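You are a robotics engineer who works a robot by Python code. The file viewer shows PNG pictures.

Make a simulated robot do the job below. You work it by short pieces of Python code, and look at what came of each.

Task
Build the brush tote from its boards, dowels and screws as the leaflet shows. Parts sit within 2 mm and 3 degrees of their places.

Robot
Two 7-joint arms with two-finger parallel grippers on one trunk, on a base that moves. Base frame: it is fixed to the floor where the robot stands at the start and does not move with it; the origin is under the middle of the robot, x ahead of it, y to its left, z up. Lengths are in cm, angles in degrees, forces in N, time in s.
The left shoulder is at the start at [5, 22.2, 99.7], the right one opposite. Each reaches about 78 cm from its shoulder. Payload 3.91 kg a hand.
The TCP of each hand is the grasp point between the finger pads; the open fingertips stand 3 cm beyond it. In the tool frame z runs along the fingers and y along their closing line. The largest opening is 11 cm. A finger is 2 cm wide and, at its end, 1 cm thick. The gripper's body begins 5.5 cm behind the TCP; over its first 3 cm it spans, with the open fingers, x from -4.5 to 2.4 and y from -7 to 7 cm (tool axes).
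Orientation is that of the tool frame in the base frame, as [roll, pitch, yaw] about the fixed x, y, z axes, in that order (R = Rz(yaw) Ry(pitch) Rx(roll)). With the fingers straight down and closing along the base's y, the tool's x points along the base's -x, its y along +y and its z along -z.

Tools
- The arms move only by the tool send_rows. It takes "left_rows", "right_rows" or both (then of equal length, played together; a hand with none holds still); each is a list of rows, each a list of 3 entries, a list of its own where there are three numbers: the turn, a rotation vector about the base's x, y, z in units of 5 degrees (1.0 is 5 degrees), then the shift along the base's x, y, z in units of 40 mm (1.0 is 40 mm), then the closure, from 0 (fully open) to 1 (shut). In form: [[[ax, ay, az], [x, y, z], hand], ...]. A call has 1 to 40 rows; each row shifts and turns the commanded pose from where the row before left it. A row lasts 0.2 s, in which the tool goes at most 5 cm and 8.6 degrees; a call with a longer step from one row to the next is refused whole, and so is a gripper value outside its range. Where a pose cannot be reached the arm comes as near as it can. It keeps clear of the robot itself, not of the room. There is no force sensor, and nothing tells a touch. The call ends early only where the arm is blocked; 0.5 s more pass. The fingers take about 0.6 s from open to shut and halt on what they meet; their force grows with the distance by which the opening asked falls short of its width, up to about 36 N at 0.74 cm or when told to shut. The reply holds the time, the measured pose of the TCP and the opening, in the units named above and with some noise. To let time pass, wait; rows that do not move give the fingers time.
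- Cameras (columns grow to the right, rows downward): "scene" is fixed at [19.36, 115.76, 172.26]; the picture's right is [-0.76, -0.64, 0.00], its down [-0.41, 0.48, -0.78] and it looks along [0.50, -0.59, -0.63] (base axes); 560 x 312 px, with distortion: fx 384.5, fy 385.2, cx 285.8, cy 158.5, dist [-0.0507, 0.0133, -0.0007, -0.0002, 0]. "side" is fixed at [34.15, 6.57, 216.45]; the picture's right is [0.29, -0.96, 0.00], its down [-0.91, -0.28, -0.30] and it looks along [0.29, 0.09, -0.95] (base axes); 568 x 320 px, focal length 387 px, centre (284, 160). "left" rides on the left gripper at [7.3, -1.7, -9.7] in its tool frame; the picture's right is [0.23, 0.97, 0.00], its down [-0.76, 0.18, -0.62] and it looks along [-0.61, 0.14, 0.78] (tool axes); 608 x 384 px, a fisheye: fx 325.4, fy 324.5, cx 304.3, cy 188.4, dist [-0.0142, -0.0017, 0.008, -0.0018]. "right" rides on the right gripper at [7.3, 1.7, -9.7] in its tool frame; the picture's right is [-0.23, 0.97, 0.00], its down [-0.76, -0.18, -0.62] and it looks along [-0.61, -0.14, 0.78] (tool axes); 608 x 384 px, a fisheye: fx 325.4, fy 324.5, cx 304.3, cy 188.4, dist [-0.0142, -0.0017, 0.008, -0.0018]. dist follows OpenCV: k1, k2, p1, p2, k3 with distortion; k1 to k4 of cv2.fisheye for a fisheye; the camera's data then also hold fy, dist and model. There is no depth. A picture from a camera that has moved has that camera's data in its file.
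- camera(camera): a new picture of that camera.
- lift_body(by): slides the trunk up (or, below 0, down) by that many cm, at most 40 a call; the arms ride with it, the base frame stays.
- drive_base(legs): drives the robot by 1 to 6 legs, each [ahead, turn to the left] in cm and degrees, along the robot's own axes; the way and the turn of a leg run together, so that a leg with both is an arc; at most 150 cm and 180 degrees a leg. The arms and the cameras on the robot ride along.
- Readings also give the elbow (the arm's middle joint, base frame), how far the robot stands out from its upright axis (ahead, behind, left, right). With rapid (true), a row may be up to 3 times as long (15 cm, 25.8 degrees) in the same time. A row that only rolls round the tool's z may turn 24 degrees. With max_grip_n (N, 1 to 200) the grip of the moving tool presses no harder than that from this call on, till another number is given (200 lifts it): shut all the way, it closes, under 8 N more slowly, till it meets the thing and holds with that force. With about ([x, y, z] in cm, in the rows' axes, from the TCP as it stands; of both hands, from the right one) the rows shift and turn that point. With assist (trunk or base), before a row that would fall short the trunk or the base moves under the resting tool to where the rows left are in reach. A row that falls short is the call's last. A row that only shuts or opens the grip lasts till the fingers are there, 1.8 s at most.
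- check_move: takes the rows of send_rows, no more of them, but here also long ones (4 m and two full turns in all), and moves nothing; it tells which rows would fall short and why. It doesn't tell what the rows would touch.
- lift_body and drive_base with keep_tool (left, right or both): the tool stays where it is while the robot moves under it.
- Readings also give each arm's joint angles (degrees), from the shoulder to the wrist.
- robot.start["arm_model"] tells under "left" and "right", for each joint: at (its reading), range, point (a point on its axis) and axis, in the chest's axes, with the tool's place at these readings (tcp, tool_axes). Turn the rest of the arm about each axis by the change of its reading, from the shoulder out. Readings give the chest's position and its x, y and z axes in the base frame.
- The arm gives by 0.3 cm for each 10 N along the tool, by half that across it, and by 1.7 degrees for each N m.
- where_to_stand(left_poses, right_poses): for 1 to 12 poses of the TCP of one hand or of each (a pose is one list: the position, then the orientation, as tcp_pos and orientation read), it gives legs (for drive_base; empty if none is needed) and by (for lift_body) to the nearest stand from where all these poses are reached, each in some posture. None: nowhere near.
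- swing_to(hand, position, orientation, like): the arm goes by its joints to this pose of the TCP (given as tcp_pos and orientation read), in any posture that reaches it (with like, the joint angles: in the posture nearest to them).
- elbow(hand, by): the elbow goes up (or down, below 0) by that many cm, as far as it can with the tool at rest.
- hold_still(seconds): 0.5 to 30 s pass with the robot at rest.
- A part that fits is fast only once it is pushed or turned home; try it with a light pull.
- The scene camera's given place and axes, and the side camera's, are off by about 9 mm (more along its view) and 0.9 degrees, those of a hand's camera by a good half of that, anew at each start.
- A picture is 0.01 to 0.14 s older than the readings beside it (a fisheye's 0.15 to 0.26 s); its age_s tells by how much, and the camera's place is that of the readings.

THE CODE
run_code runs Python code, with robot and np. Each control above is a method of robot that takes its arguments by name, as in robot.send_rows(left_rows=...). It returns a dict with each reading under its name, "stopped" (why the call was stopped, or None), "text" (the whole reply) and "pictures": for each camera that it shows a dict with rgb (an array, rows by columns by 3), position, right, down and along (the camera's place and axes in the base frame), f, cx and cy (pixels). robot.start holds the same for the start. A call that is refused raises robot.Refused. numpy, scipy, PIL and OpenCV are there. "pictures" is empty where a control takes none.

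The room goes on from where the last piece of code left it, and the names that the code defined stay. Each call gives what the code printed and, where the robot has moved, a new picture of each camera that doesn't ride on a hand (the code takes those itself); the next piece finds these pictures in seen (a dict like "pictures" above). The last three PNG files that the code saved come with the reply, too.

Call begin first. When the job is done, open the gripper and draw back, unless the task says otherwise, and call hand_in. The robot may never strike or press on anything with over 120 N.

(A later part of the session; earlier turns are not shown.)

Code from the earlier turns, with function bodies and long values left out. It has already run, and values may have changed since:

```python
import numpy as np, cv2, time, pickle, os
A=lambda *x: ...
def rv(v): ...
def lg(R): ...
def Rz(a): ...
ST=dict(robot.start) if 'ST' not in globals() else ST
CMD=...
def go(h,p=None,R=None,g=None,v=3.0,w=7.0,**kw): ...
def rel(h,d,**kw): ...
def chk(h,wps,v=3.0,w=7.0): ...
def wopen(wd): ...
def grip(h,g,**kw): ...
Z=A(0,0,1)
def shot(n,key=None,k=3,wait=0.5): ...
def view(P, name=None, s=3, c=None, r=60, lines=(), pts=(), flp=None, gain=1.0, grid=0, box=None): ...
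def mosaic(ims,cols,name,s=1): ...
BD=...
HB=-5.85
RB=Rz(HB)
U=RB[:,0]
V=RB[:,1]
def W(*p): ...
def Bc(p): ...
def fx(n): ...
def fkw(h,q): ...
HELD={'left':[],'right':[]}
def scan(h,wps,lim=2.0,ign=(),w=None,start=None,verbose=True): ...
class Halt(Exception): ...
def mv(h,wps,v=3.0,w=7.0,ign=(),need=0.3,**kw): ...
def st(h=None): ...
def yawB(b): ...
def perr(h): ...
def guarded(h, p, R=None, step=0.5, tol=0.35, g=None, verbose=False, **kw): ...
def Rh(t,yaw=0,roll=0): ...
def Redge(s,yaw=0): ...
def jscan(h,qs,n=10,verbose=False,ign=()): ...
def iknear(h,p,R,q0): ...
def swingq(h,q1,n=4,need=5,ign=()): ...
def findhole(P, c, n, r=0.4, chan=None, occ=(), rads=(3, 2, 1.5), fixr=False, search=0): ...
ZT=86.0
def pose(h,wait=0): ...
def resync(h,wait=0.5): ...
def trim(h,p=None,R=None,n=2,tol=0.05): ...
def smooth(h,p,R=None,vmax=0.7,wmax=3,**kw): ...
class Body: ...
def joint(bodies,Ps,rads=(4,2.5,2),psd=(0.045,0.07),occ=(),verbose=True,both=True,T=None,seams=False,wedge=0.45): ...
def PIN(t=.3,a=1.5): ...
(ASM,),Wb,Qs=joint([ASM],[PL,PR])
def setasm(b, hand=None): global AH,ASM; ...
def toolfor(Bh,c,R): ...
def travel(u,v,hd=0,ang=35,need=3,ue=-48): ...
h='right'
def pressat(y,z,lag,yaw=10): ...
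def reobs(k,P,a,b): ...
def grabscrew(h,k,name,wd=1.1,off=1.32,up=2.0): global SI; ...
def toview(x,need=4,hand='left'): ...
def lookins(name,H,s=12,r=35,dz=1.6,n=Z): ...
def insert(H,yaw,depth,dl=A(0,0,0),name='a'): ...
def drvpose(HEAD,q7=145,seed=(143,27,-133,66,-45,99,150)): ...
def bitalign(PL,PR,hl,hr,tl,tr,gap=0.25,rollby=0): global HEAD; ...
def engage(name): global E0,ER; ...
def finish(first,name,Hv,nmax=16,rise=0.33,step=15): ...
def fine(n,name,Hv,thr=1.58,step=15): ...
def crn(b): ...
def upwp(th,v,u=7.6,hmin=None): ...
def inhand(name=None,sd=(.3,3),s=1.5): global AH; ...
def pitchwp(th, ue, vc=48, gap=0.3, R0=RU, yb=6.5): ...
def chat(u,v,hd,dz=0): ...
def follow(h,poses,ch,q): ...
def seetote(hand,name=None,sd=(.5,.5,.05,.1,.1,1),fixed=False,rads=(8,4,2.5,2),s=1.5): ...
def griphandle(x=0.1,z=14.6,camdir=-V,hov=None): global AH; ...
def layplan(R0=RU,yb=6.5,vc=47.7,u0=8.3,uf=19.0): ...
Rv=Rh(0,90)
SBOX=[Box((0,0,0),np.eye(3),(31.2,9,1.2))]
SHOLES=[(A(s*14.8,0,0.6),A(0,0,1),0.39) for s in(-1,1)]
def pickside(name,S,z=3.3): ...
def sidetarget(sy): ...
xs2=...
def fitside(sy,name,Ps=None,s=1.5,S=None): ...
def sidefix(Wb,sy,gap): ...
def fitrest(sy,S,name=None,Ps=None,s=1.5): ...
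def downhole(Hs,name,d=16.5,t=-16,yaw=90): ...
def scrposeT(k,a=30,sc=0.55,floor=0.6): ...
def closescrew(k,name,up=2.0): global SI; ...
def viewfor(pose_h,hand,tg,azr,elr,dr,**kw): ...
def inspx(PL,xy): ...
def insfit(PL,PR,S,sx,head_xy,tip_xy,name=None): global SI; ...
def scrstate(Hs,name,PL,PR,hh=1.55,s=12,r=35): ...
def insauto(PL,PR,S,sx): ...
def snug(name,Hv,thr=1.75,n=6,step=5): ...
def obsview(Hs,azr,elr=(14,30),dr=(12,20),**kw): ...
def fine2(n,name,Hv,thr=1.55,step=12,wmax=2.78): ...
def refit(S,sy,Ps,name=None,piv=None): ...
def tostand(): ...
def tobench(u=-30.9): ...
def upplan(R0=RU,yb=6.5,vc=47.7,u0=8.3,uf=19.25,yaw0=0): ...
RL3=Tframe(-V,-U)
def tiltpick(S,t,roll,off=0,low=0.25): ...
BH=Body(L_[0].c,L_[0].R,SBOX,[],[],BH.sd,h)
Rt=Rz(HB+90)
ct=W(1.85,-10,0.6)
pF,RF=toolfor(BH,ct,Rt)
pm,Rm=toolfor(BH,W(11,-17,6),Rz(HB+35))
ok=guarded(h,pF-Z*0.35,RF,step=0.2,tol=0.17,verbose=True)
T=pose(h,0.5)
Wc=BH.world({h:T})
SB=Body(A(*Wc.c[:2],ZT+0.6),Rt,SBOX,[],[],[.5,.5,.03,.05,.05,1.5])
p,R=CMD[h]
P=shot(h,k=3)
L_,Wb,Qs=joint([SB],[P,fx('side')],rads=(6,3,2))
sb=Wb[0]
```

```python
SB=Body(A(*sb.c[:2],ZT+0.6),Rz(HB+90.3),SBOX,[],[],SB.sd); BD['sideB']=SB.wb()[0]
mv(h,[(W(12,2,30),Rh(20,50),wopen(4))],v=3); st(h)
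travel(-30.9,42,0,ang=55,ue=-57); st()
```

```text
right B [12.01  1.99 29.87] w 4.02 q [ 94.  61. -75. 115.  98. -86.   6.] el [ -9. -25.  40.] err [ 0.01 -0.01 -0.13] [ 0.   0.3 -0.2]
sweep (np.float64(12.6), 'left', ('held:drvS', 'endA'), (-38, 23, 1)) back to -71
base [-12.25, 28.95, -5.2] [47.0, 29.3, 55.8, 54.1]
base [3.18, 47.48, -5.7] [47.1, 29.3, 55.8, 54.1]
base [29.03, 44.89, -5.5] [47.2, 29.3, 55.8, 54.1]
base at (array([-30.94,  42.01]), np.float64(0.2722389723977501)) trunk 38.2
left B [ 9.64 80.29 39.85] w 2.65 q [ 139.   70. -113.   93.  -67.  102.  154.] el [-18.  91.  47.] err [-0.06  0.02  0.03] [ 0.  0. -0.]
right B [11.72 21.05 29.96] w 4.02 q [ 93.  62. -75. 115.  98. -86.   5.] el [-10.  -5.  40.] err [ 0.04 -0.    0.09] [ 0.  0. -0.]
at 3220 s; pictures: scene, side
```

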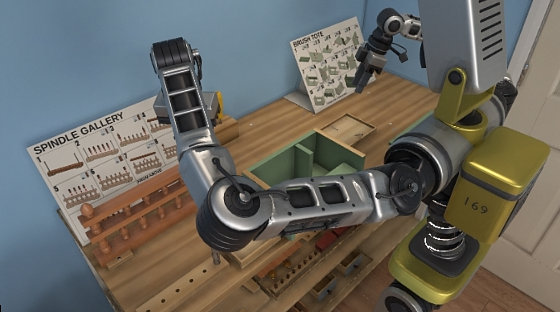

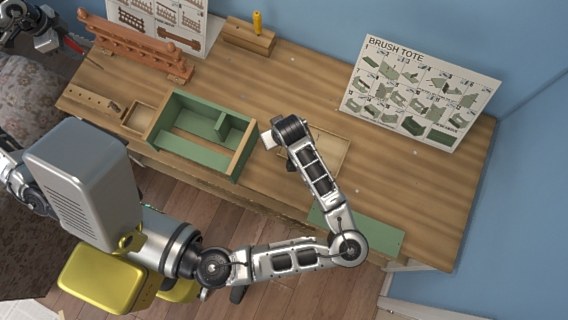

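```python
Re=Redge(-1,0.3); pe=W(-3.35,-10.04,0.6)
qe=iknear(h,pe,Re,[-16,75,-73,69,75,91,-83]); print(qe.round(0))
qh=iknear(h,W(-8,-10,16),Re,[0,100,-83,100,56,89,-81]); print(qh.round(0))
print(jscan(h,[qh],n=12,verbose=True))
```

```text
[-12.  76. -69.  77.  85.  81. -91.]
[ -0. 107. -92. 109.  89.  92. -92.]
   [13. 22. 26.] [ 0.3  0.4 -0.9] el [-12.  -6.  38.] ('fing', 'endB') 11.8
   [15. 21. 22.] [ 0.3  0.5 -0.8] el [-13.  -7.  36.] ('fing', 'endB') 9.3
   [15. 20. 18.] [ 0.4  0.6 -0.7] el [-16.  -8.  35.] ('fing', 'endB') 8.6
   [16. 18. 15.] [ 0.5  0.6 -0.6] el [-18.  -9.  34.] ('fing', 'endB') 10.4
   [15. 15. 12.] [ 0.6  0.5 -0.6] el [-20.  -9.  34.] ('fing', 'tray') 7.6
   [13. 11. 10.] [ 0.7  0.5 -0.5] el [-22. -10.  35.] ('cam', 'sideB') 4.2
   [11.  7.  8.] [ 0.8  0.4 -0.4] el [-24. -10.  36.] ('cam', 'sideB') 1.6
   [8. 3. 8.] [ 0.9  0.3 -0.3] el [-25. -10.  37.] ('cam', 'sideB') 1.2
   [ 4. -1.  8.] [ 0.9  0.2 -0.3] el [-26. -10.  39.] ('body', 'sideB') 2.6
   [ 0. -5. 10.] [ 1.   0.1 -0.2] el [-26. -10.  41.] ('fing', 'sideB') 4.9
   [-4. -8. 12.] [ 1.   0.  -0.1] el [-26. -10.  43.] ('fing', 'sideB') 7.8
   [ -8. -10.  16.] [ 1.  0. -0.] el [-26.  -9.  45.] ('fing', 'sideB') 12.2
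(np.float64(1.2), ('cam', 'sideB'))
at 3220 s; pictures: none, as the robot has not moved
```

```python
best=None
for q1_ in (65,75,85,95):
    for q2_ in (80,95):
        qm=A([q1_,q2_,-83,110,92,5,-45]); d=jscan(h,[qm,qh],n=8); print(qm,d,Bc(fkw(h,qm)[0]).round(0))
        if best is None or d[0]>best[0]+0.3: best=(d[0],qm)
print(best)
```

```text
[ 65.  80. -83. 110.  92.   5. -45.] (np.float64(3.1), ('cam', 'sideB')) [22. 13. 24.]
[ 65.  95. -83. 110.  92.   5. -45.] (np.float64(7.0), ('cam', 'sideB')) [19.  1. 26.]
[ 75.  80. -83. 110.  92.   5. -45.] (np.float64(5.0), ('cam', 'sideB')) [23. 13. 33.]
[ 75.  95. -83. 110.  92.   5. -45.] (np.float64(8.4), ('cam', 'sideB')) [20.  1. 34.]
[ 85.  80. -83. 110.  92.   5. -45.] (np.float64(5.8), ('cam', 'sideB')) [24. 13. 41.]
[ 85.  95. -83. 110.  92.   5. -45.] (np.float64(9.0), ('cam', 'sideB')) [20.  1. 42.]
[ 95.  80. -83. 110.  92.   5. -45.] (np.float64(7.4), ('cam', 'sideB')) [22. 13. 50.]
[ 95.  95. -83. 110.  92.   5. -45.] (np.float64(9.9), ('body', 'sideB')) [19.  1. 50.]
(np.float64(9.9), array([ 95.,  95., -83., 110.,  92.,   5., -45.]))
at 3220 s; pictures: none, as the robot has not moved
```

```python
qm=A([85,95,-83,110,92,5,-45]); qm2=(qm+qh)/2+A([8,3,0,0,0,0,0])
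print(jscan(h,[qm,qm2,qh]))
swingq(h,qm,n=3,need=6); swingq(h,qm2,n=2,need=6); swingq(h,qh,n=2,need=6); resync(h); st(h)
wp=[(W(-8.5,-10.04,8),Re,wopen(4.0)),(W(-8,-10.04,0.6),Re,None)]
mv(h,wp,v=1.5,need=1.0); trim(h,wp[-1][0],Re); st(h)
P=shot(h,k=3); L_,Wb,Qs=joint([SB],[P],rads=(6,3,2)); sb=Wb[0]; print(Bc(sb.c),yawB(sb.wb()[0]))
view(Qs[0],'t1',2,lines=sb.lines(Qs[0],1)+[([W(0,-40,0),W(0,30,0)],0)],gain=1.2)
```

```text
(np.float64(10.5), ('body', 'sideB'))
 swung (np.float64(15.7), ('fing', 'endB')) [ 77.  95. -75. 110.  91.   6. -44.] asked [ 85.  95. -83. 110.  92.   5. -45.]
 swung (np.float64(15.8), ('cam', 'sideB')) [ 51. 104. -88. 110.  90.  48. -68.] asked [ 50. 104. -88. 109.  91.  49. -69.]
 swung (np.float64(10.6), ('body', 'sideB')) [  2. 107. -94. 109.  89.  92. -92.] asked [ -0. 107. -92. 109.  89.  92. -92.]
right B [-8.1  -9.85 16.1 ] w 4.02 q [  2. 107. -94. 109.  89.  92. -92.] el [-26.  -9.  45.] err [-0.08  0.15 -0.04] [0. 0. 0.]
right B [ -8.04 -10.02   0.51] w 4.02 q [  0.  76. -93.  78.  91.  93. -91.] el [-26.  -9.  29.] err [-0.04  0.02 -0.09] [-0. -0. -0.]
  body 0 d [-0.1   0.01  0.01 -0.    0.01  0.28] sd [0.12 0.5  0.03 0.05 0.05 0.6 ] n [121]
  pics [array([ 0.  , -0.  , -0.01,  0.01, -0.01, -0.  ])] score 34
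[  1.82 -10.04   0.61] 90.57739241816608
at 3236 s; pictures: scene, side, t1.png
```

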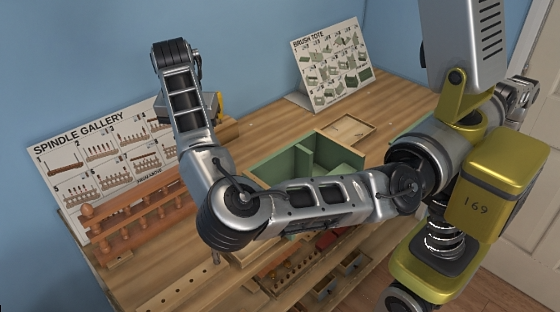

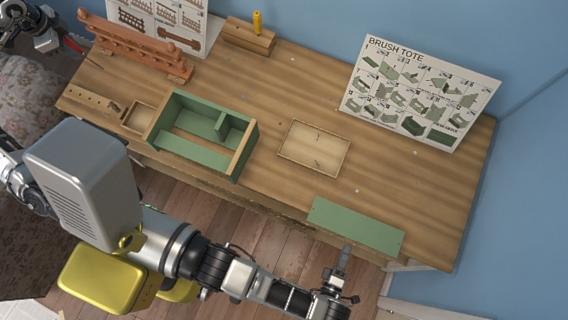

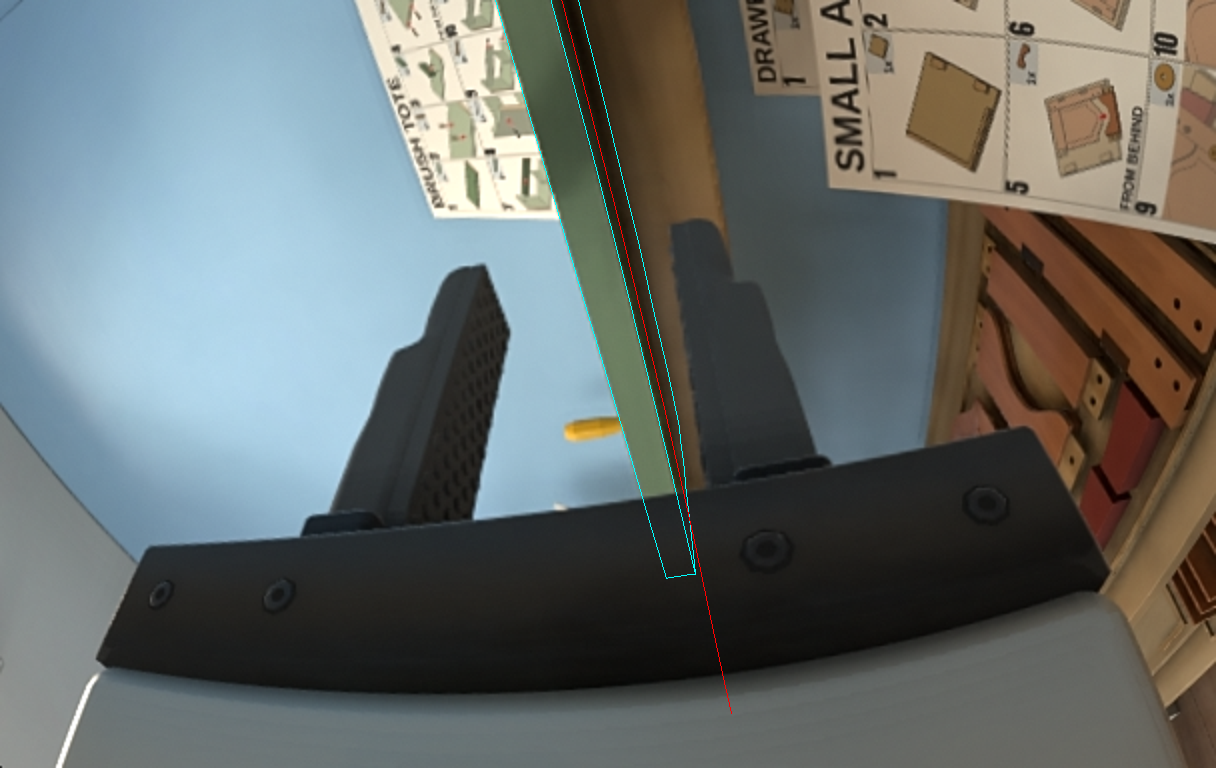

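```python
pe=W(-3.35,-10.04,0.66)
mv(h,[(W(-4.6,-10.04,0.66),Re,None)],v=1.0,need=0.2); trim(h,W(-4.6,-10.04,0.66),Re)
if not guarded(h,pe,Re,step=0.4,tol=0.25,verbose=True): raise Halt('contact')
grip(h,wopen(2.0)); grip(h,1.0); T=pose(h,0.5); print('w',ST[h+'_grip_width'],perr(h)@RB)
BH=Body(T[1].T@(SB.c-T[0]),np.round(T[1].T@SB.R),SBOX,[],[],[.2,.03,.2,.5,1.5,.3],h); BH.c[1]=0; HELD[h]=[('sideB',BH.wb()[0])]; print(BH.c)
p,R=CMD[h]; rel(h,Z*1.5,v=0.5); mv(h,[(p+Z*19+U*3,R,None)],v=2,need=0.3); st(h)
p1=CMD[h][0]; wps=[(p1,R@Rz(a),None) for a in (45,90,135,180)]
t=chk(h,wps); print(t[:200],scan(h,wps,lim=4)); assert 'every row' in t
smooth(h,p1,R@Rz(90),wmax=6); smooth(h,p1,R@Rz(180),wmax=6); st(h)
P=shot(h,k=3); L_,Wb,Qs=joint([BH],[P],psd=(.001,.001),rads=(6,3,2)); view(Qs[0],'t2',2,lines=Wb[0].lines(Qs[0],1),gain=1.2)
```

```text
near: fing/sideB 1.4@0, fing/table 1.7@0
  lag [0.03, 0.16, 0.12, 0.11]
w 1.16 [-0.12  0.04 -0.11]
[0.01 0.   5.34]
right B [-0.36 -9.86 19.69] w 1.16 q [  8. 112. -83. 113.  93.  75. -91.] el [-27.  -9.  48.] err [-0.01  0.18  0.03] [ 0.4  0.1 -0. ]
every row is in reach 4.04535370600638
right B [-0.43 -9.94 19.59] w 1.15 q [ 11. 112. -85. 113.  92.  74.  89.] el [-27.  -9.  47.] err [-0.08  0.1  -0.07] [-0.   0.1 -0. ]
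  body 0 d [ 0.    0.01  0.04 -0.22  0.15 -0.  ] sd [0.2  0.01 0.09 0.1  0.91 0.19] n [43]
  pics [array([ 0.,  0.,  0., -0., -0., -0.])] score 19
at 3257 s; pictures: scene, side, t2.png
```

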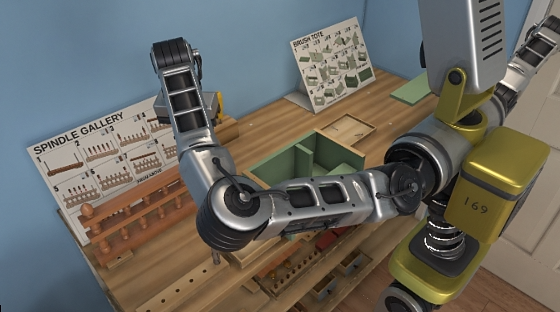

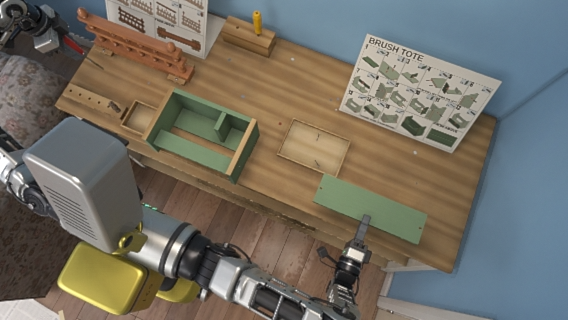

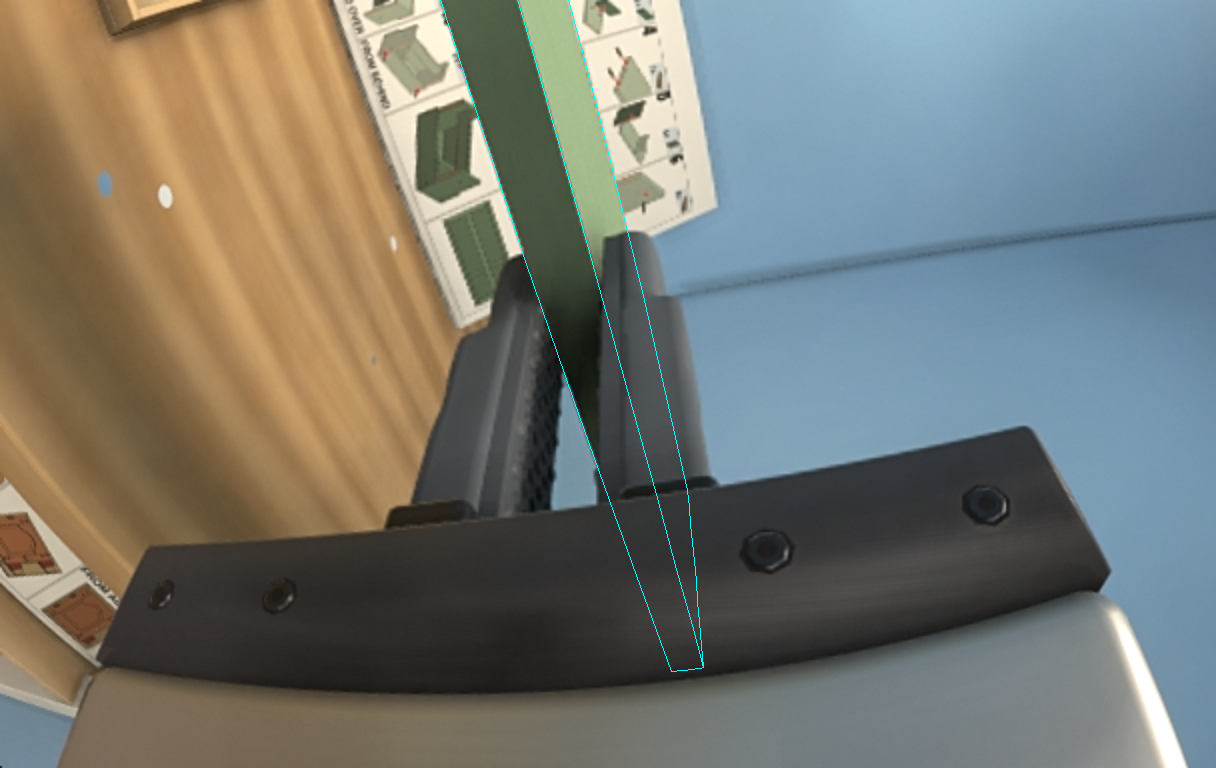

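```python
R=CMD[h][1]; pl=W(-3.5,-10,0.6)
mv(h,[(pl+Z*3,R,None)],v=2,need=0.3); trim(h,pl+Z*3,R); st(h)
guarded(h,pl+Z*0.6,R,step=0.6,tol=0.25,verbose=True); trim(h,pl+Z*0.6,R,n=1)
ok=guarded(h,pl-Z*0.3,R,step=0.18,tol=0.17,verbose=True); T=pose(h,0.5); Wc=BH.world({h:T}); print(ok,Bc(T[0]),Bc(Wc.c))
assert abs(Bc(T[0])[2]-0.6)<0.3
grip(h,wopen(1.55)); grip(h,wopen(2.2)); grip(h,wopen(4)); HELD[h]=[]
SB=Body(A(*Wc.c[:2],ZT+0.6),Rz(HB+90.3),SBOX,[],SHOLES,[.5,.5,.03,.05,.05,1.5]); BD['sideB']=SB.wb()[0]
resync(h); p,R=CMD[h]; mv(h,[(p-U*2,R,None,0.7),(p-U*4.5,R,None),(p-U*5+Z*16,R,None)],v=2,need=0.2); st(h)
```

```text
right B [ -3.39 -10.01   3.56] w 1.15 q [  6.  82. -91.  84.  90.  85.  88.] el [-25.  -9.  32.] err [ 0.11 -0.01 -0.04] [ 0.  -0.   0.3]
  lag [-0.01, -0.01, -0.11, -0.05]
  contact: step 4/5 lag [0.01, 0.07, 0.12, 0.22]
False [-3.47 -9.97  0.68] [ 1.87 -9.93  0.72]
  near: fing/sideB 1.3@0
right B [-8.59 -9.95 16.66] w 4.04 q [  1. 108. -95. 110.  88.  93.  88.] el [-26.  -9.  46.] err [0.06 0.11 0.15] [-0.   0.1  0.2]
at 3273 s; pictures: scene, side
```

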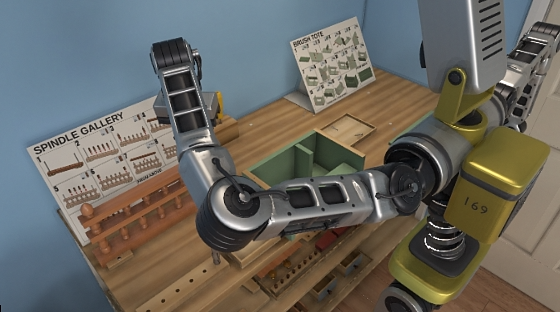

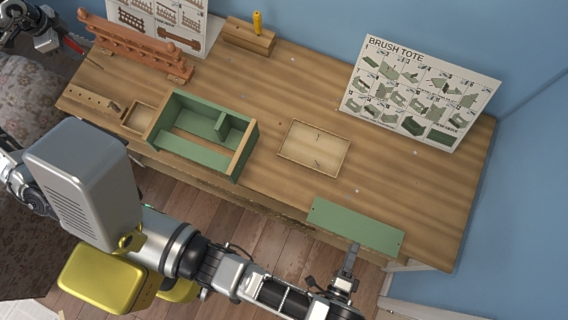

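```python
qm2=A([50,104,-88,109,91,49,30]); qm=A([85,95,-83,110,92,5,-10])
HA=ASM.pt((14.8,6.5,3.7)); HB_=ASM.pt((-14.8,6.5,3.7)); print(Bc(HA),Bc(HB_))
qv=iknear(h,W(12,14,30),Rv,[100,60,-85,110,95,-100,-35]); print(qv.round(0),jscan(h,[qm2,qm,qv]))
swingq(h,qm2,n=2,need=6); swingq(h,qm,n=2,need=6); swingq(h,qv,n=3,need=6); resync(h); st(h)
mv(h,[(HA+Z*10-V*3,Rv,wopen(11)),(HA+Z*7-V*1,Rv,None)],v=3,need=2); PA=shot(h,k=3)
mv(h,[(HB_+Z*7-V*6,Rh(12,90),None)],v=3,need=2); PB=shot(h,k=3)
L_,Wb,Qs=joint([Body(ASM.c,ASM.R,ASM.boxes,ASM.rods,[],[.5,.5,.05,.2,.2,1])],[PA,PB],rads=(8,4,2.5,2))
b=Wb[0]; print(Bc(b.c),lg(b.R@RL3.T)@RB)
for Q,x in zip(Qs,(14.8,-14.8)):
    r=findhole(Q,b.pt((x,6.5,3.7)),Z,r=0.12,rads=(2,1.5,1.2)); print(b.loc(r[0]).round(3),r[1:])
mosaic([view(Q,None,1.5,lines=b.lines(Q,1),gain=1.1) for Q in Qs],2,'t3')
```

```text
[14.56 32.95 14.2 ] [14.48 62.55 14.2 ]
[ 101.   59.  -84.  103.   99. -104.  -45.] (np.float64(10.8), ('body', 'sideB'))
 swung (np.float64(10.8), ('body', 'sideB')) [ 45. 105. -84. 110.  92.  50.  30.] asked [ 50. 104. -88. 109.  91.  49.  30.]
 swung (np.float64(15.6), ('cam', 'sideB')) [ 66.  96. -64. 110.  93.   6.  -9.] asked [ 85.  95. -83. 110.  92.   5. -10.]
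 swung (np.float64(18.6), ('fing', 'endB')) [ 103.   59.  -86.  102.  100. -104.  -45.] asked [ 101.   59.  -84.  103.   99. -104.  -45.]
right B [11.96 13.85 29.55] w 4.04 q [ 103.   59.  -86.  102.  100. -104.  -45.] el [-9. -5. 41.] err [ 0.08 -0.03 -0.07] [ 0. -0.  0.]
  body 0 d [-0.05  0.03  0.02  0.04 -0.06 -0.16] sd [0.03 0.04 0.03 0.06 0.07 0.06] n [349, 206]
  pics [array([-0.04,  0.02, -0.04, -0.01, -0.  ,  0.03]), array([ 0.04, -0.02,  0.02, -0.02,  0.02,  0.02])] score 217
[18.17 47.78  7.72] [ 0.05 -0.05 -0.01]
[14.8   6.5   3.69] (np.float64(0.09730020309762856), 28, 0.0904699914627095)
[-14.81   6.5    3.68] (np.float64(0.11782699561232357), 28, 0.08555931803920466)
at 3289 s; pictures: scene, side, t3.png
```

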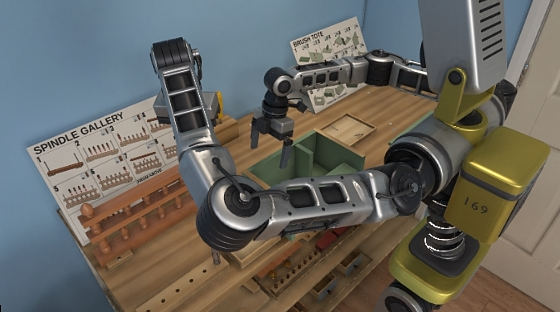

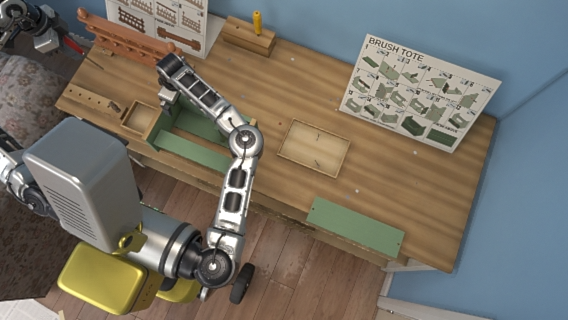

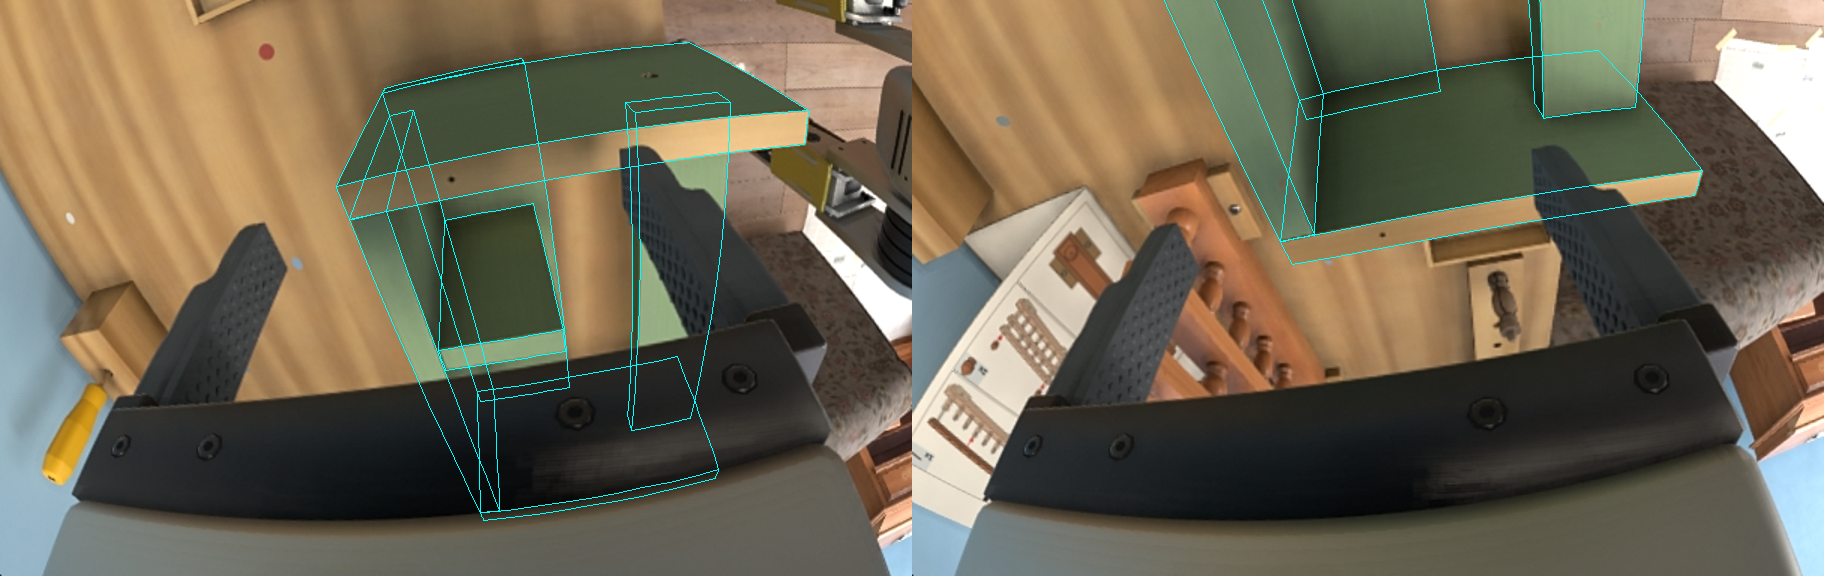

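```python
setasm(Body(W(18.18,47.78,7.7),RL3,ASM.boxes,ASM.rods,[],PIN(.1,.3)))
mv(h,[(W(12,40,23),Rv,None),(W(7,20,21),Rv,None),(W(2,-1,9),Rv,None)],v=3.5,need=1.5); P1=shot(h,k=3)
mv(h,[(W(2,-24.5,8),Rv,None)],v=3.5); P2=shot(h,k=3); st(h)
L_,Wb,Qs2=joint([SB],[P1,P2],rads=(4,3,2))
sb=Wb[0]; print(Bc(sb.c),yawB(sb.wb()[0]))
hs=[]
for P,s in ((P1,1),(P2,-1)):
    r=findhole(P,sb.pt((s*14.8,0,0.6)),Z,r=0.39,rads=(3,2,1.5)); hs.append(r[0]); print(Bc(r[0]).round(2),r[1:])
print('spacing',np.linalg.norm(hs[0]-hs[1]),Bc((hs[0]+hs[1])/2))
mosaic([view(Q,None,1.5,lines=sb.lines(Q,1),gain=1.1) for Q in Qs2],2,'t4')
```

```text
right B [  2.16 -24.41   8.37] w 10.94 q [  70.   84.  -92.   56.  101.  -71. -119.] el [-21.  -9.  36.] err [0.16 0.09 0.37] [ 0.2 -0.  -0. ]
  body 0 d [ 0.07  0.02  0.03 -0.01  0.   -0.06] sd [0.03 0.03 0.02 0.05 0.05 0.07] n [109, 127]
  pics [array([-0.01,  0.01, -0.03,  0.01,  0.  ,  0.  ]), array([ 0.  , -0.01, -0.05, -0.01,  0.  , -0.01])] score 109
[ 1.94 -9.9   0.63] 90.24426759197884
[1.89 4.92 1.23] (np.float64(0.3835811378328155), 27, 0.1401851712437141)
[  1.99 -24.62   1.24] (np.float64(0.3666965917969103), 26, 0.36128757042466403)
spacing 29.540175607460217 [ 1.94 -9.85  1.23]
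at 3297 s; pictures: scene, side, t4.png
```

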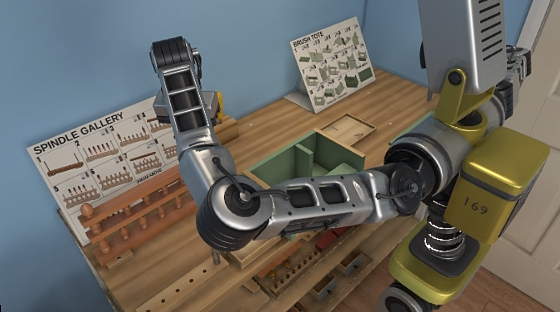

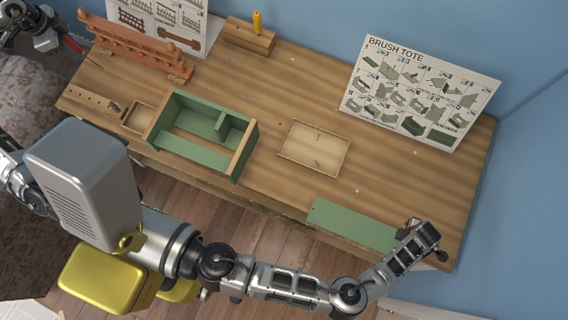

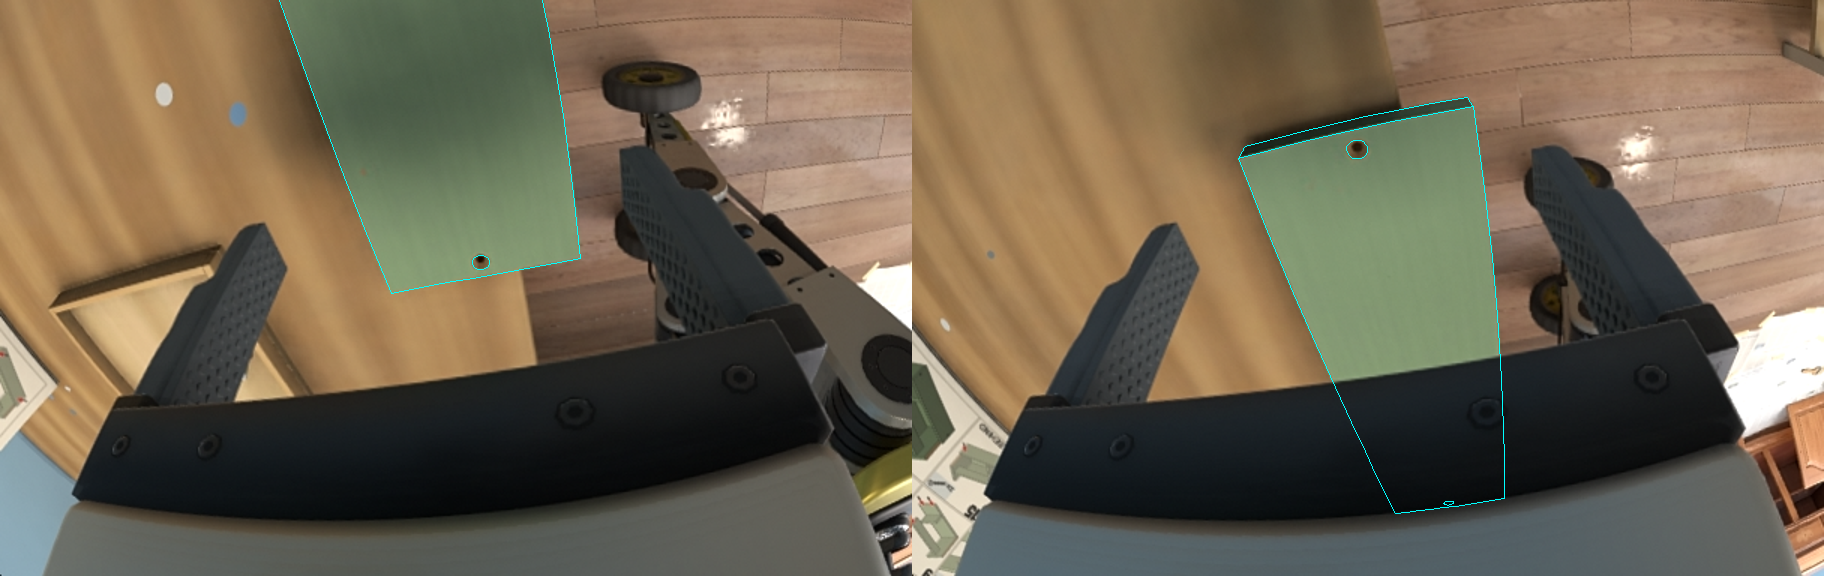

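```python
SB=Body(W(1.94,-9.88,0.6),Rz(HB+90.22),SBOX,[],SHOLES,[.2,.2,.02,.05,.05,.5]); BD['sideB']=SB.wb()[0]
BH=pickside('sideB',SB)
rel(h,Z*1.0,v=0.5); mv(h,[(CMD[h][0]+Z*17+U*5+V*15,None,None)],v=2,need=0.5); st(h)
P=shot(h,k=3); L_,Wb,Qs=joint([BH],[P],psd=(.001,.001))
BH=Body(L_[0].c,L_[0].R,SBOX,[],SHOLES,[.15,.03,.1,.3,.7,.1],h); HELD[h]=[('sideB',BH.wb()[0])]
ct,Rt=sidetarget(1); pF,RF=toolfor(BH,ct,Rt); print(Bc(pF),Bc(ct))
mv(h,[(pF+Z*3.8-V*33,RF,None),(pF+Z*3.5,RF,None),(pF+Z*0.8,RF,None,0.8)],v=2.5,need=0.5); trim(h,pF+Z*0.8,RF); st(h)
x=xs2[2]; VIEW_C=(x[0],x[1]+Z*1.2,x[2],x[3]); toview(VIEW_C,need=4)
L_,Wb,Qs=fitside(1,'t5')
```

```text
w 8.97 [-0.04 -0.02 -0.05]
[-0.09  0.    2.63]
right B [ 6.92  5.13 21.42] w 8.97 q [ 83.  79. -78. 112.  91. -95. -57.] el [-18.  -9.  38.] err [-0.02  0.01  0.12] [-0.3  0.2  0.1]
  body 0 d [ 0.    0.01 -0.08  0.05 -0.19  0.04] sd [0.15 0.01 0.02 0.48 0.18 0.07] n [44]
  pics [array([ 0., -0.,  0., -0., -0., -0.])] score 19
[14.49 47.7  17.35] [14.48 47.78 14.8 ]
  near: held:sideB/bottom 0.8@2, held:sideB/endB 0.8@2, held:sideB/endA 0.8@2, held:sideB/div 1.0@2, fing/bottom 1.0@2
right B [14.54 47.74 18.07] w 8.97 q [ 85.   2. -85.  74.  84. -93. -17.] el [ 4. 21. 36.] err [ 0.05  0.04 -0.08] [ 0.2  0.2 -0.2]
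left B [22.25 63.14 25.9 ] w 2.65 q [ 116.   38. -116.   90.  -81.   75.  148.] el [-3. 81. 48.] err [ 0.22 -0.09 -0.02] [-0.2  0.  -0. ]
  body 0 d [-0.01 -0.01 -0.07  0.21 -0.17 -0.06] sd [0.03 0.02 0.05 0.1  0.12 0.07] n [221, 75]
  body 1 d [0.05 0.   0.01 0.17 0.19 0.06] sd [0.05 0.01 0.01 0.22 0.12 0.05] n [147, 44]
  pics [array([-0.04,  0.04, -0.01, -0.02,  0.02, -0.02]), array([ 0.04, -0.01,  0.03,  0.01, -0.01,  0.  ])] score 193
  hole at v=63 minus pilot: du 0.15 dv 0.05 gap 0.84
  hole at v=33 minus pilot: du 0.02 dv 0.05 gap 0.90
at 3324 s; pictures: scene, side, t5.png
```

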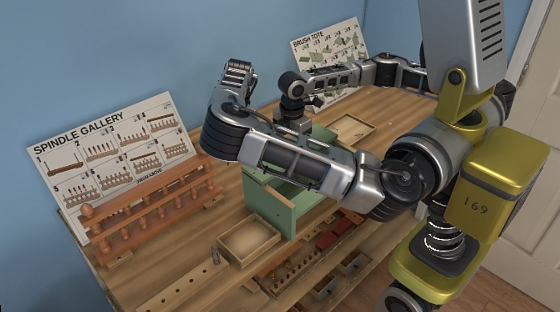

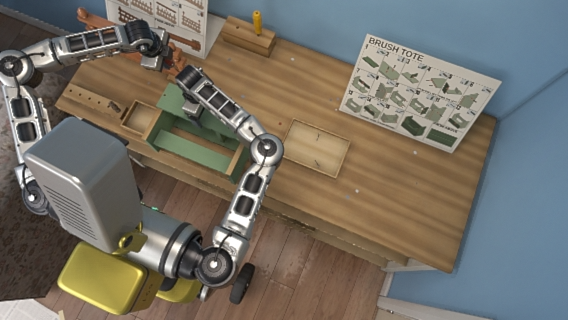

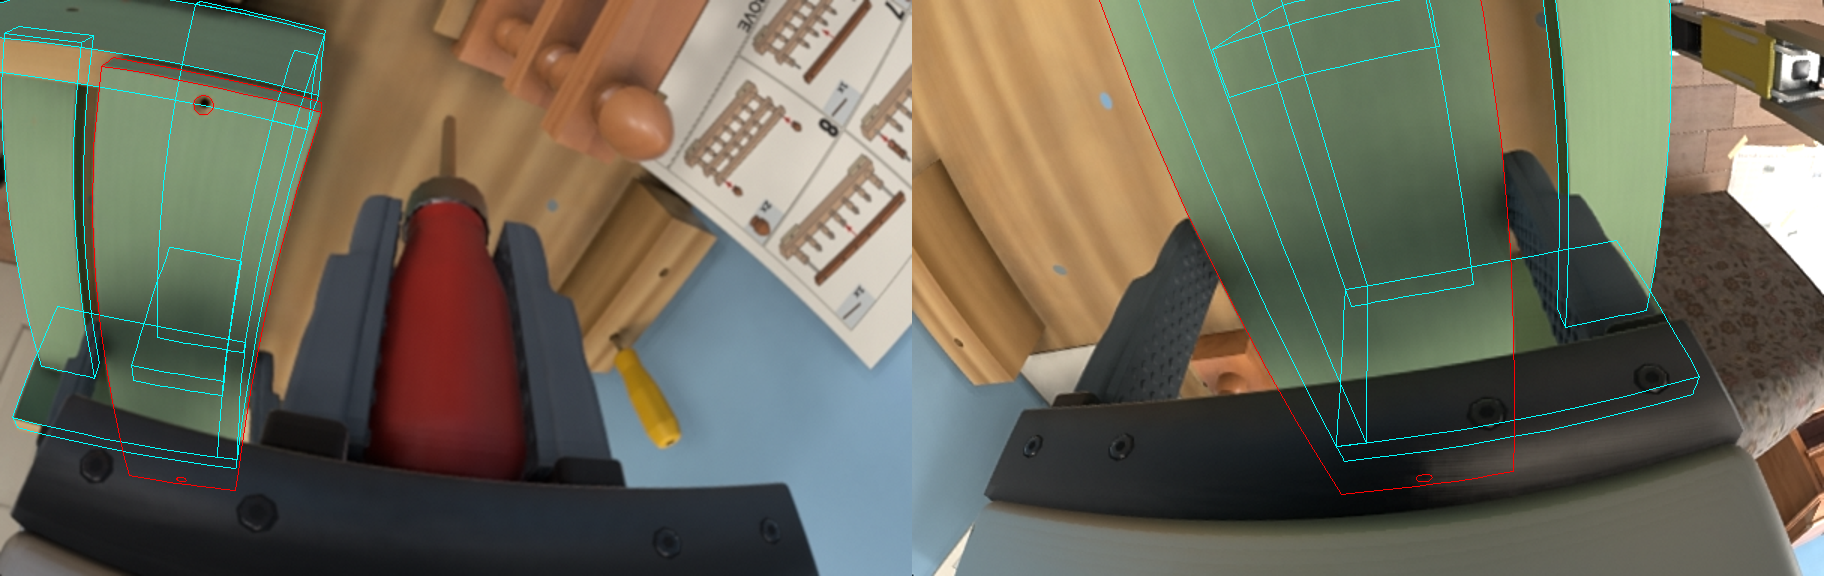

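```python
BH=Body(L_[1].c,L_[1].R,SBOX,[],SHOLES,[.15,.03,.1,.3,.7,.1],h)
sidefix(Wb,1,0.3); st(h)
L_,Wb,Qs=fitside(1,None)
```

```text
right B [14.53 47.77 17.53] w 8.97 q [ 85.   2. -86.  75.  83. -92. -18.] el [ 4. 21. 35.] err [ 0.11  0.13 -0.05] [-0.2 -0.3 -0. ]
  body 0 d [-0.01 -0.   -0.08  0.27 -0.03 -0.09] sd [0.03 0.02 0.05 0.11 0.12 0.07] n [219, 74]
  body 1 d [0.03 0.   0.01 0.22 0.16 0.06] sd [0.05 0.01 0.01 0.23 0.13 0.05] n [146, 45]
  pics [array([-0.04,  0.02,  0.  , -0.05,  0.03, -0.01]), array([ 0.04, -0.01,  0.01, -0.01, -0.02,  0.  ])] score 185
  hole at v=63 minus pilot: du -0.05 dv -0.07 gap 0.21
  hole at v=33 minus pilot: du 0.06 dv -0.07 gap 0.52
at 3325 s; pictures: scene, side
```

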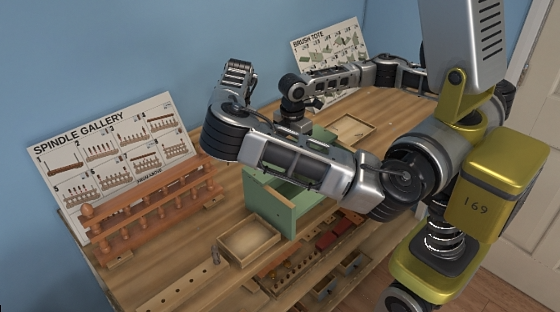

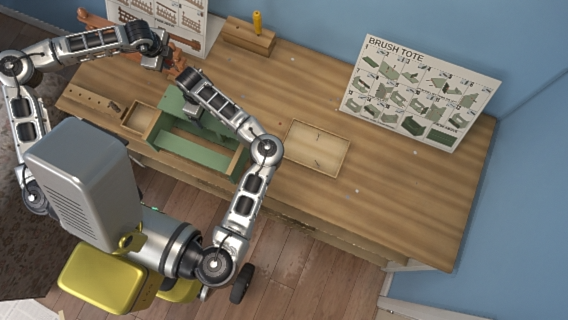

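```python
sidefix(Wb,1,0.15); st(h)
L_,Wb,Qs=fitside(1,None)
a,e=Wb; Q=Qs[0]
mosaic([view(Q,None,6,c=a.pt((-15.6,7,3.7)),r=(95,50),gain=1.3)],1,'t6')
```

```text
right B [14.53 47.86 17.36] w 8.97 q [ 84.   2. -86.  74.  84. -92. -18.] el [ 4. 21. 35.] err [ 0.08  0.17 -0.01] [-0.2 -0.2  0.1]
  body 0 d [-0.02 -0.01 -0.09  0.32 -0.31 -0.14] sd [0.04 0.02 0.05 0.11 0.13 0.08] n [194, 72]
  body 1 d [ 0.01  0.   -0.    0.1  -0.02  0.02] sd [0.05 0.01 0.01 0.24 0.13 0.05] n [136, 44]
  pics [array([-0.03,  0.04, -0.03, -0.04,  0.01, -0.01]), array([ 0.04, -0.01,  0.05,  0.02,  0.  ,  0.01])] score 177
  hole at v=63 minus pilot: du 0.02 dv 0.10 gap 0.08
  hole at v=33 minus pilot: du 0.13 dv 0.10 gap 0.23
at 3327 s; pictures: scene, side, t6.png
```

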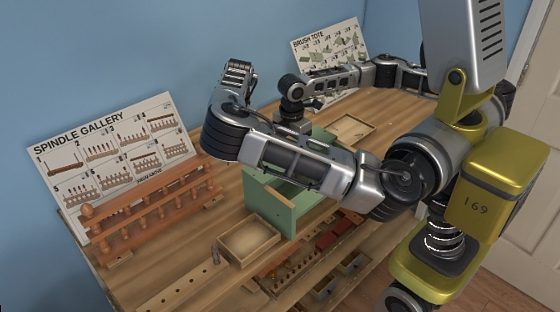

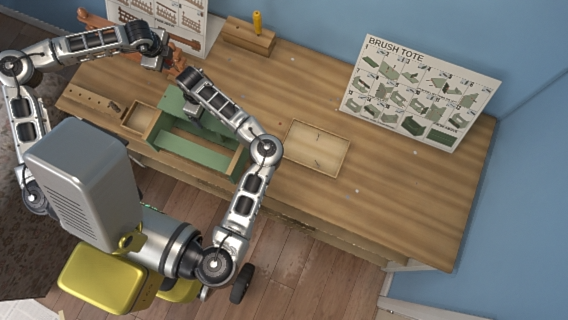

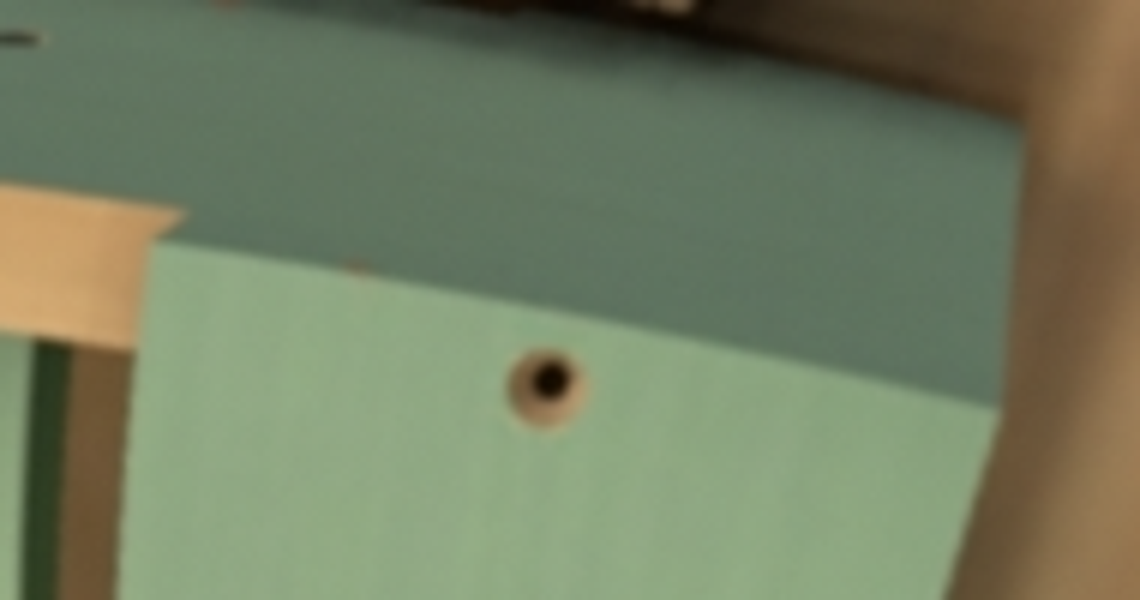

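```python
p,R=CMD[h]; go(h,p-V*0.06-U*0.055+Z*0.02,rv(0.15*U)@Rz(-0.15)@R,v=0.3); st(h)
L_,Wb,Qs=fitside(1,None)
a,e=Wb; Q=Qs[0]
mosaic([view(Q,None,6,c=a.pt((-15.6,7,3.7)),r=(95,50),gain=1.3)],1,'t7')
```

```text
right B [14.34 47.83 17.45] w 8.97 q [ 84.   2. -86.  74.  84. -92. -18.] el [ 4. 21. 36.] err [-0.05  0.2   0.06] [-0.3 -0.2  0.1]
  body 0 d [-0.06 -0.01 -0.07  0.3  -0.24 -0.19] sd [0.04 0.02 0.05 0.11 0.13 0.08] n [215, 71]
  body 1 d [0.01 0.   0.   0.19 0.11 0.02] sd [0.05 0.01 0.01 0.24 0.13 0.05] n [151, 45]
  pics [array([-0.06,  0.04, -0.  , -0.05,  0.06, -0.02]), array([ 0.08, -0.01,  0.02,  0.01, -0.03,  0.01])] score 179
  hole at v=63 minus pilot: du 0.01 dv -0.00 gap 0.10
  hole at v=33 minus pilot: du -0.03 dv -0.00 gap 0.26
at 3328 s; pictures: scene, side, t7.png
```

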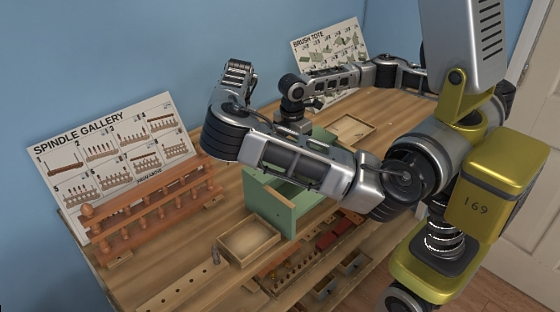

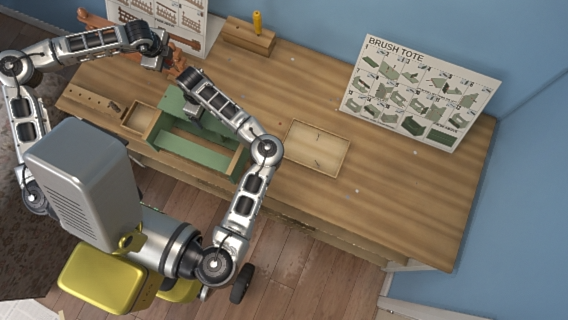

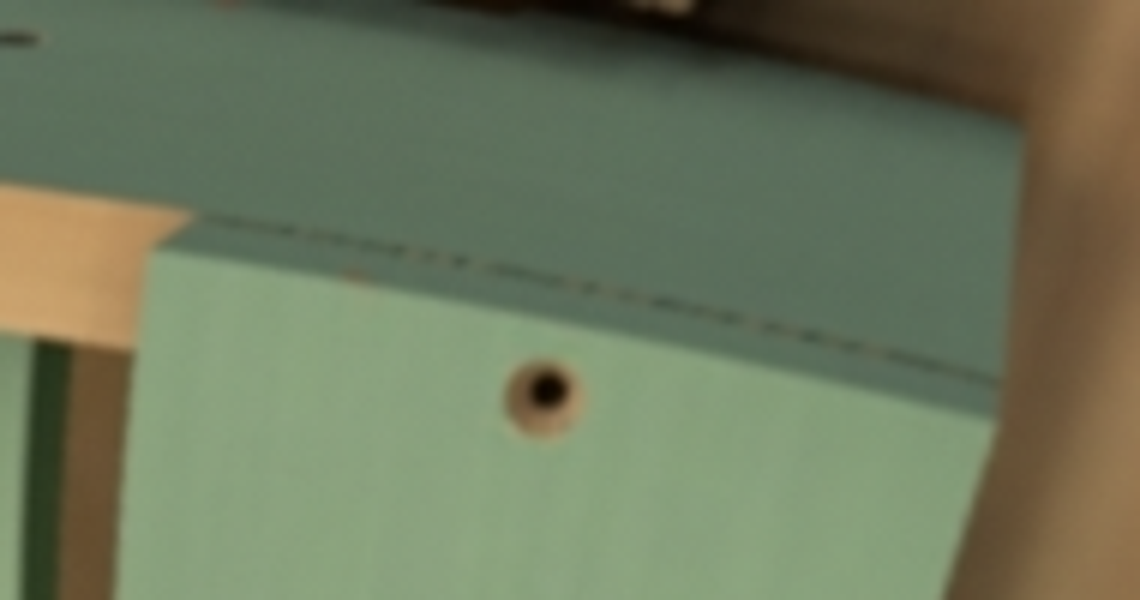

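```python
rel(h,-Z*0.22,v=0.15); st(h)
L_,Wb,Qs=fitside(1,None)
grip(h,wopen(9.3)); grip(h,wopen(9.8)); grip(h,wopen(10.8)); HELD[h]=[]
ct,Rt=sidetarget(1); SB=Body(ct,Rt,SBOX,[],SHOLES,[.1,.1,.005,.02,.02,.4]); BD['sideB']=SB.wb()[0]
resync(h); rel(h,Z*3,v=0.7)
HsA=SB.pt((-14.8,0,0.6)); HsB=SB.pt((14.8,0,0.6)); print(Bc(HsA),Bc(HsB))
mv(h,[(HsA+Z*6+V*2,Rv,None)],v=2.5,need=1)
L_,Wb,Qs=fitrest(1,SB,None); a,e=Wb
P=downhole(HsA,None)
mosaic([view(Qs[0],None,4,c=HsB,r=(95,60),gain=1.3),view(P,None,12,c=HsA,r=(30,20),gain=1.8)],2,'t8')
```

```text
right B [14.31 47.84 17.44] w 8.97 q [ 84.   2. -86.  74.  84. -92. -18.] el [ 4. 21. 36.] err [-0.08  0.21  0.27] [-0.2 -0.2  0. ]
  body 0 d [-0.04 -0.01 -0.07  0.32 -0.22 -0.11] sd [0.04 0.02 0.05 0.11 0.13 0.07] n [209, 74]
  body 1 d [ 0.03 -0.    0.01  0.18  0.21  0.05] sd [0.05 0.01 0.01 0.24 0.13 0.05] n [147, 44]
  pics [array([-0.05,  0.06,  0.02, -0.04,  0.06, -0.  ]), array([ 0.05, -0.01, -0.  ,  0.  , -0.03, -0.02])] score 180
  hole at v=63 minus pilot: du 0.02 dv 0.01 gap 0.08
  hole at v=33 minus pilot: du -0.06 dv 0.01 gap 0.30
[14.48 32.98 15.4 ] [14.48 62.58 15.4 ]
  body 0 d [ 0.03  0.   -0.    0.   -0.    0.07] sd [0.05 0.05 0.   0.02 0.02 0.1 ] n [255, 167]
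  body 1 d [-0.07 -0.02  0.    0.    0.   -0.27] sd [0.05 0.05 0.   0.02 0.02 0.09] n [150, 110]
  pics [array([-0.02,  0.05, -0.05, -0.07,  0.13, -0.07]), array([ 0.05, -0.04, -0.07,  0.02, -0.04,  0.01])] score 272
  hole at v=63 minus pilot: du -0.02 dv -0.03
  hole at v=33 minus pilot: du -0.19 dv -0.03
cam offset [ 0.07  0.1  16.55]
at 3338 s; pictures: scene, side, t8.png
```

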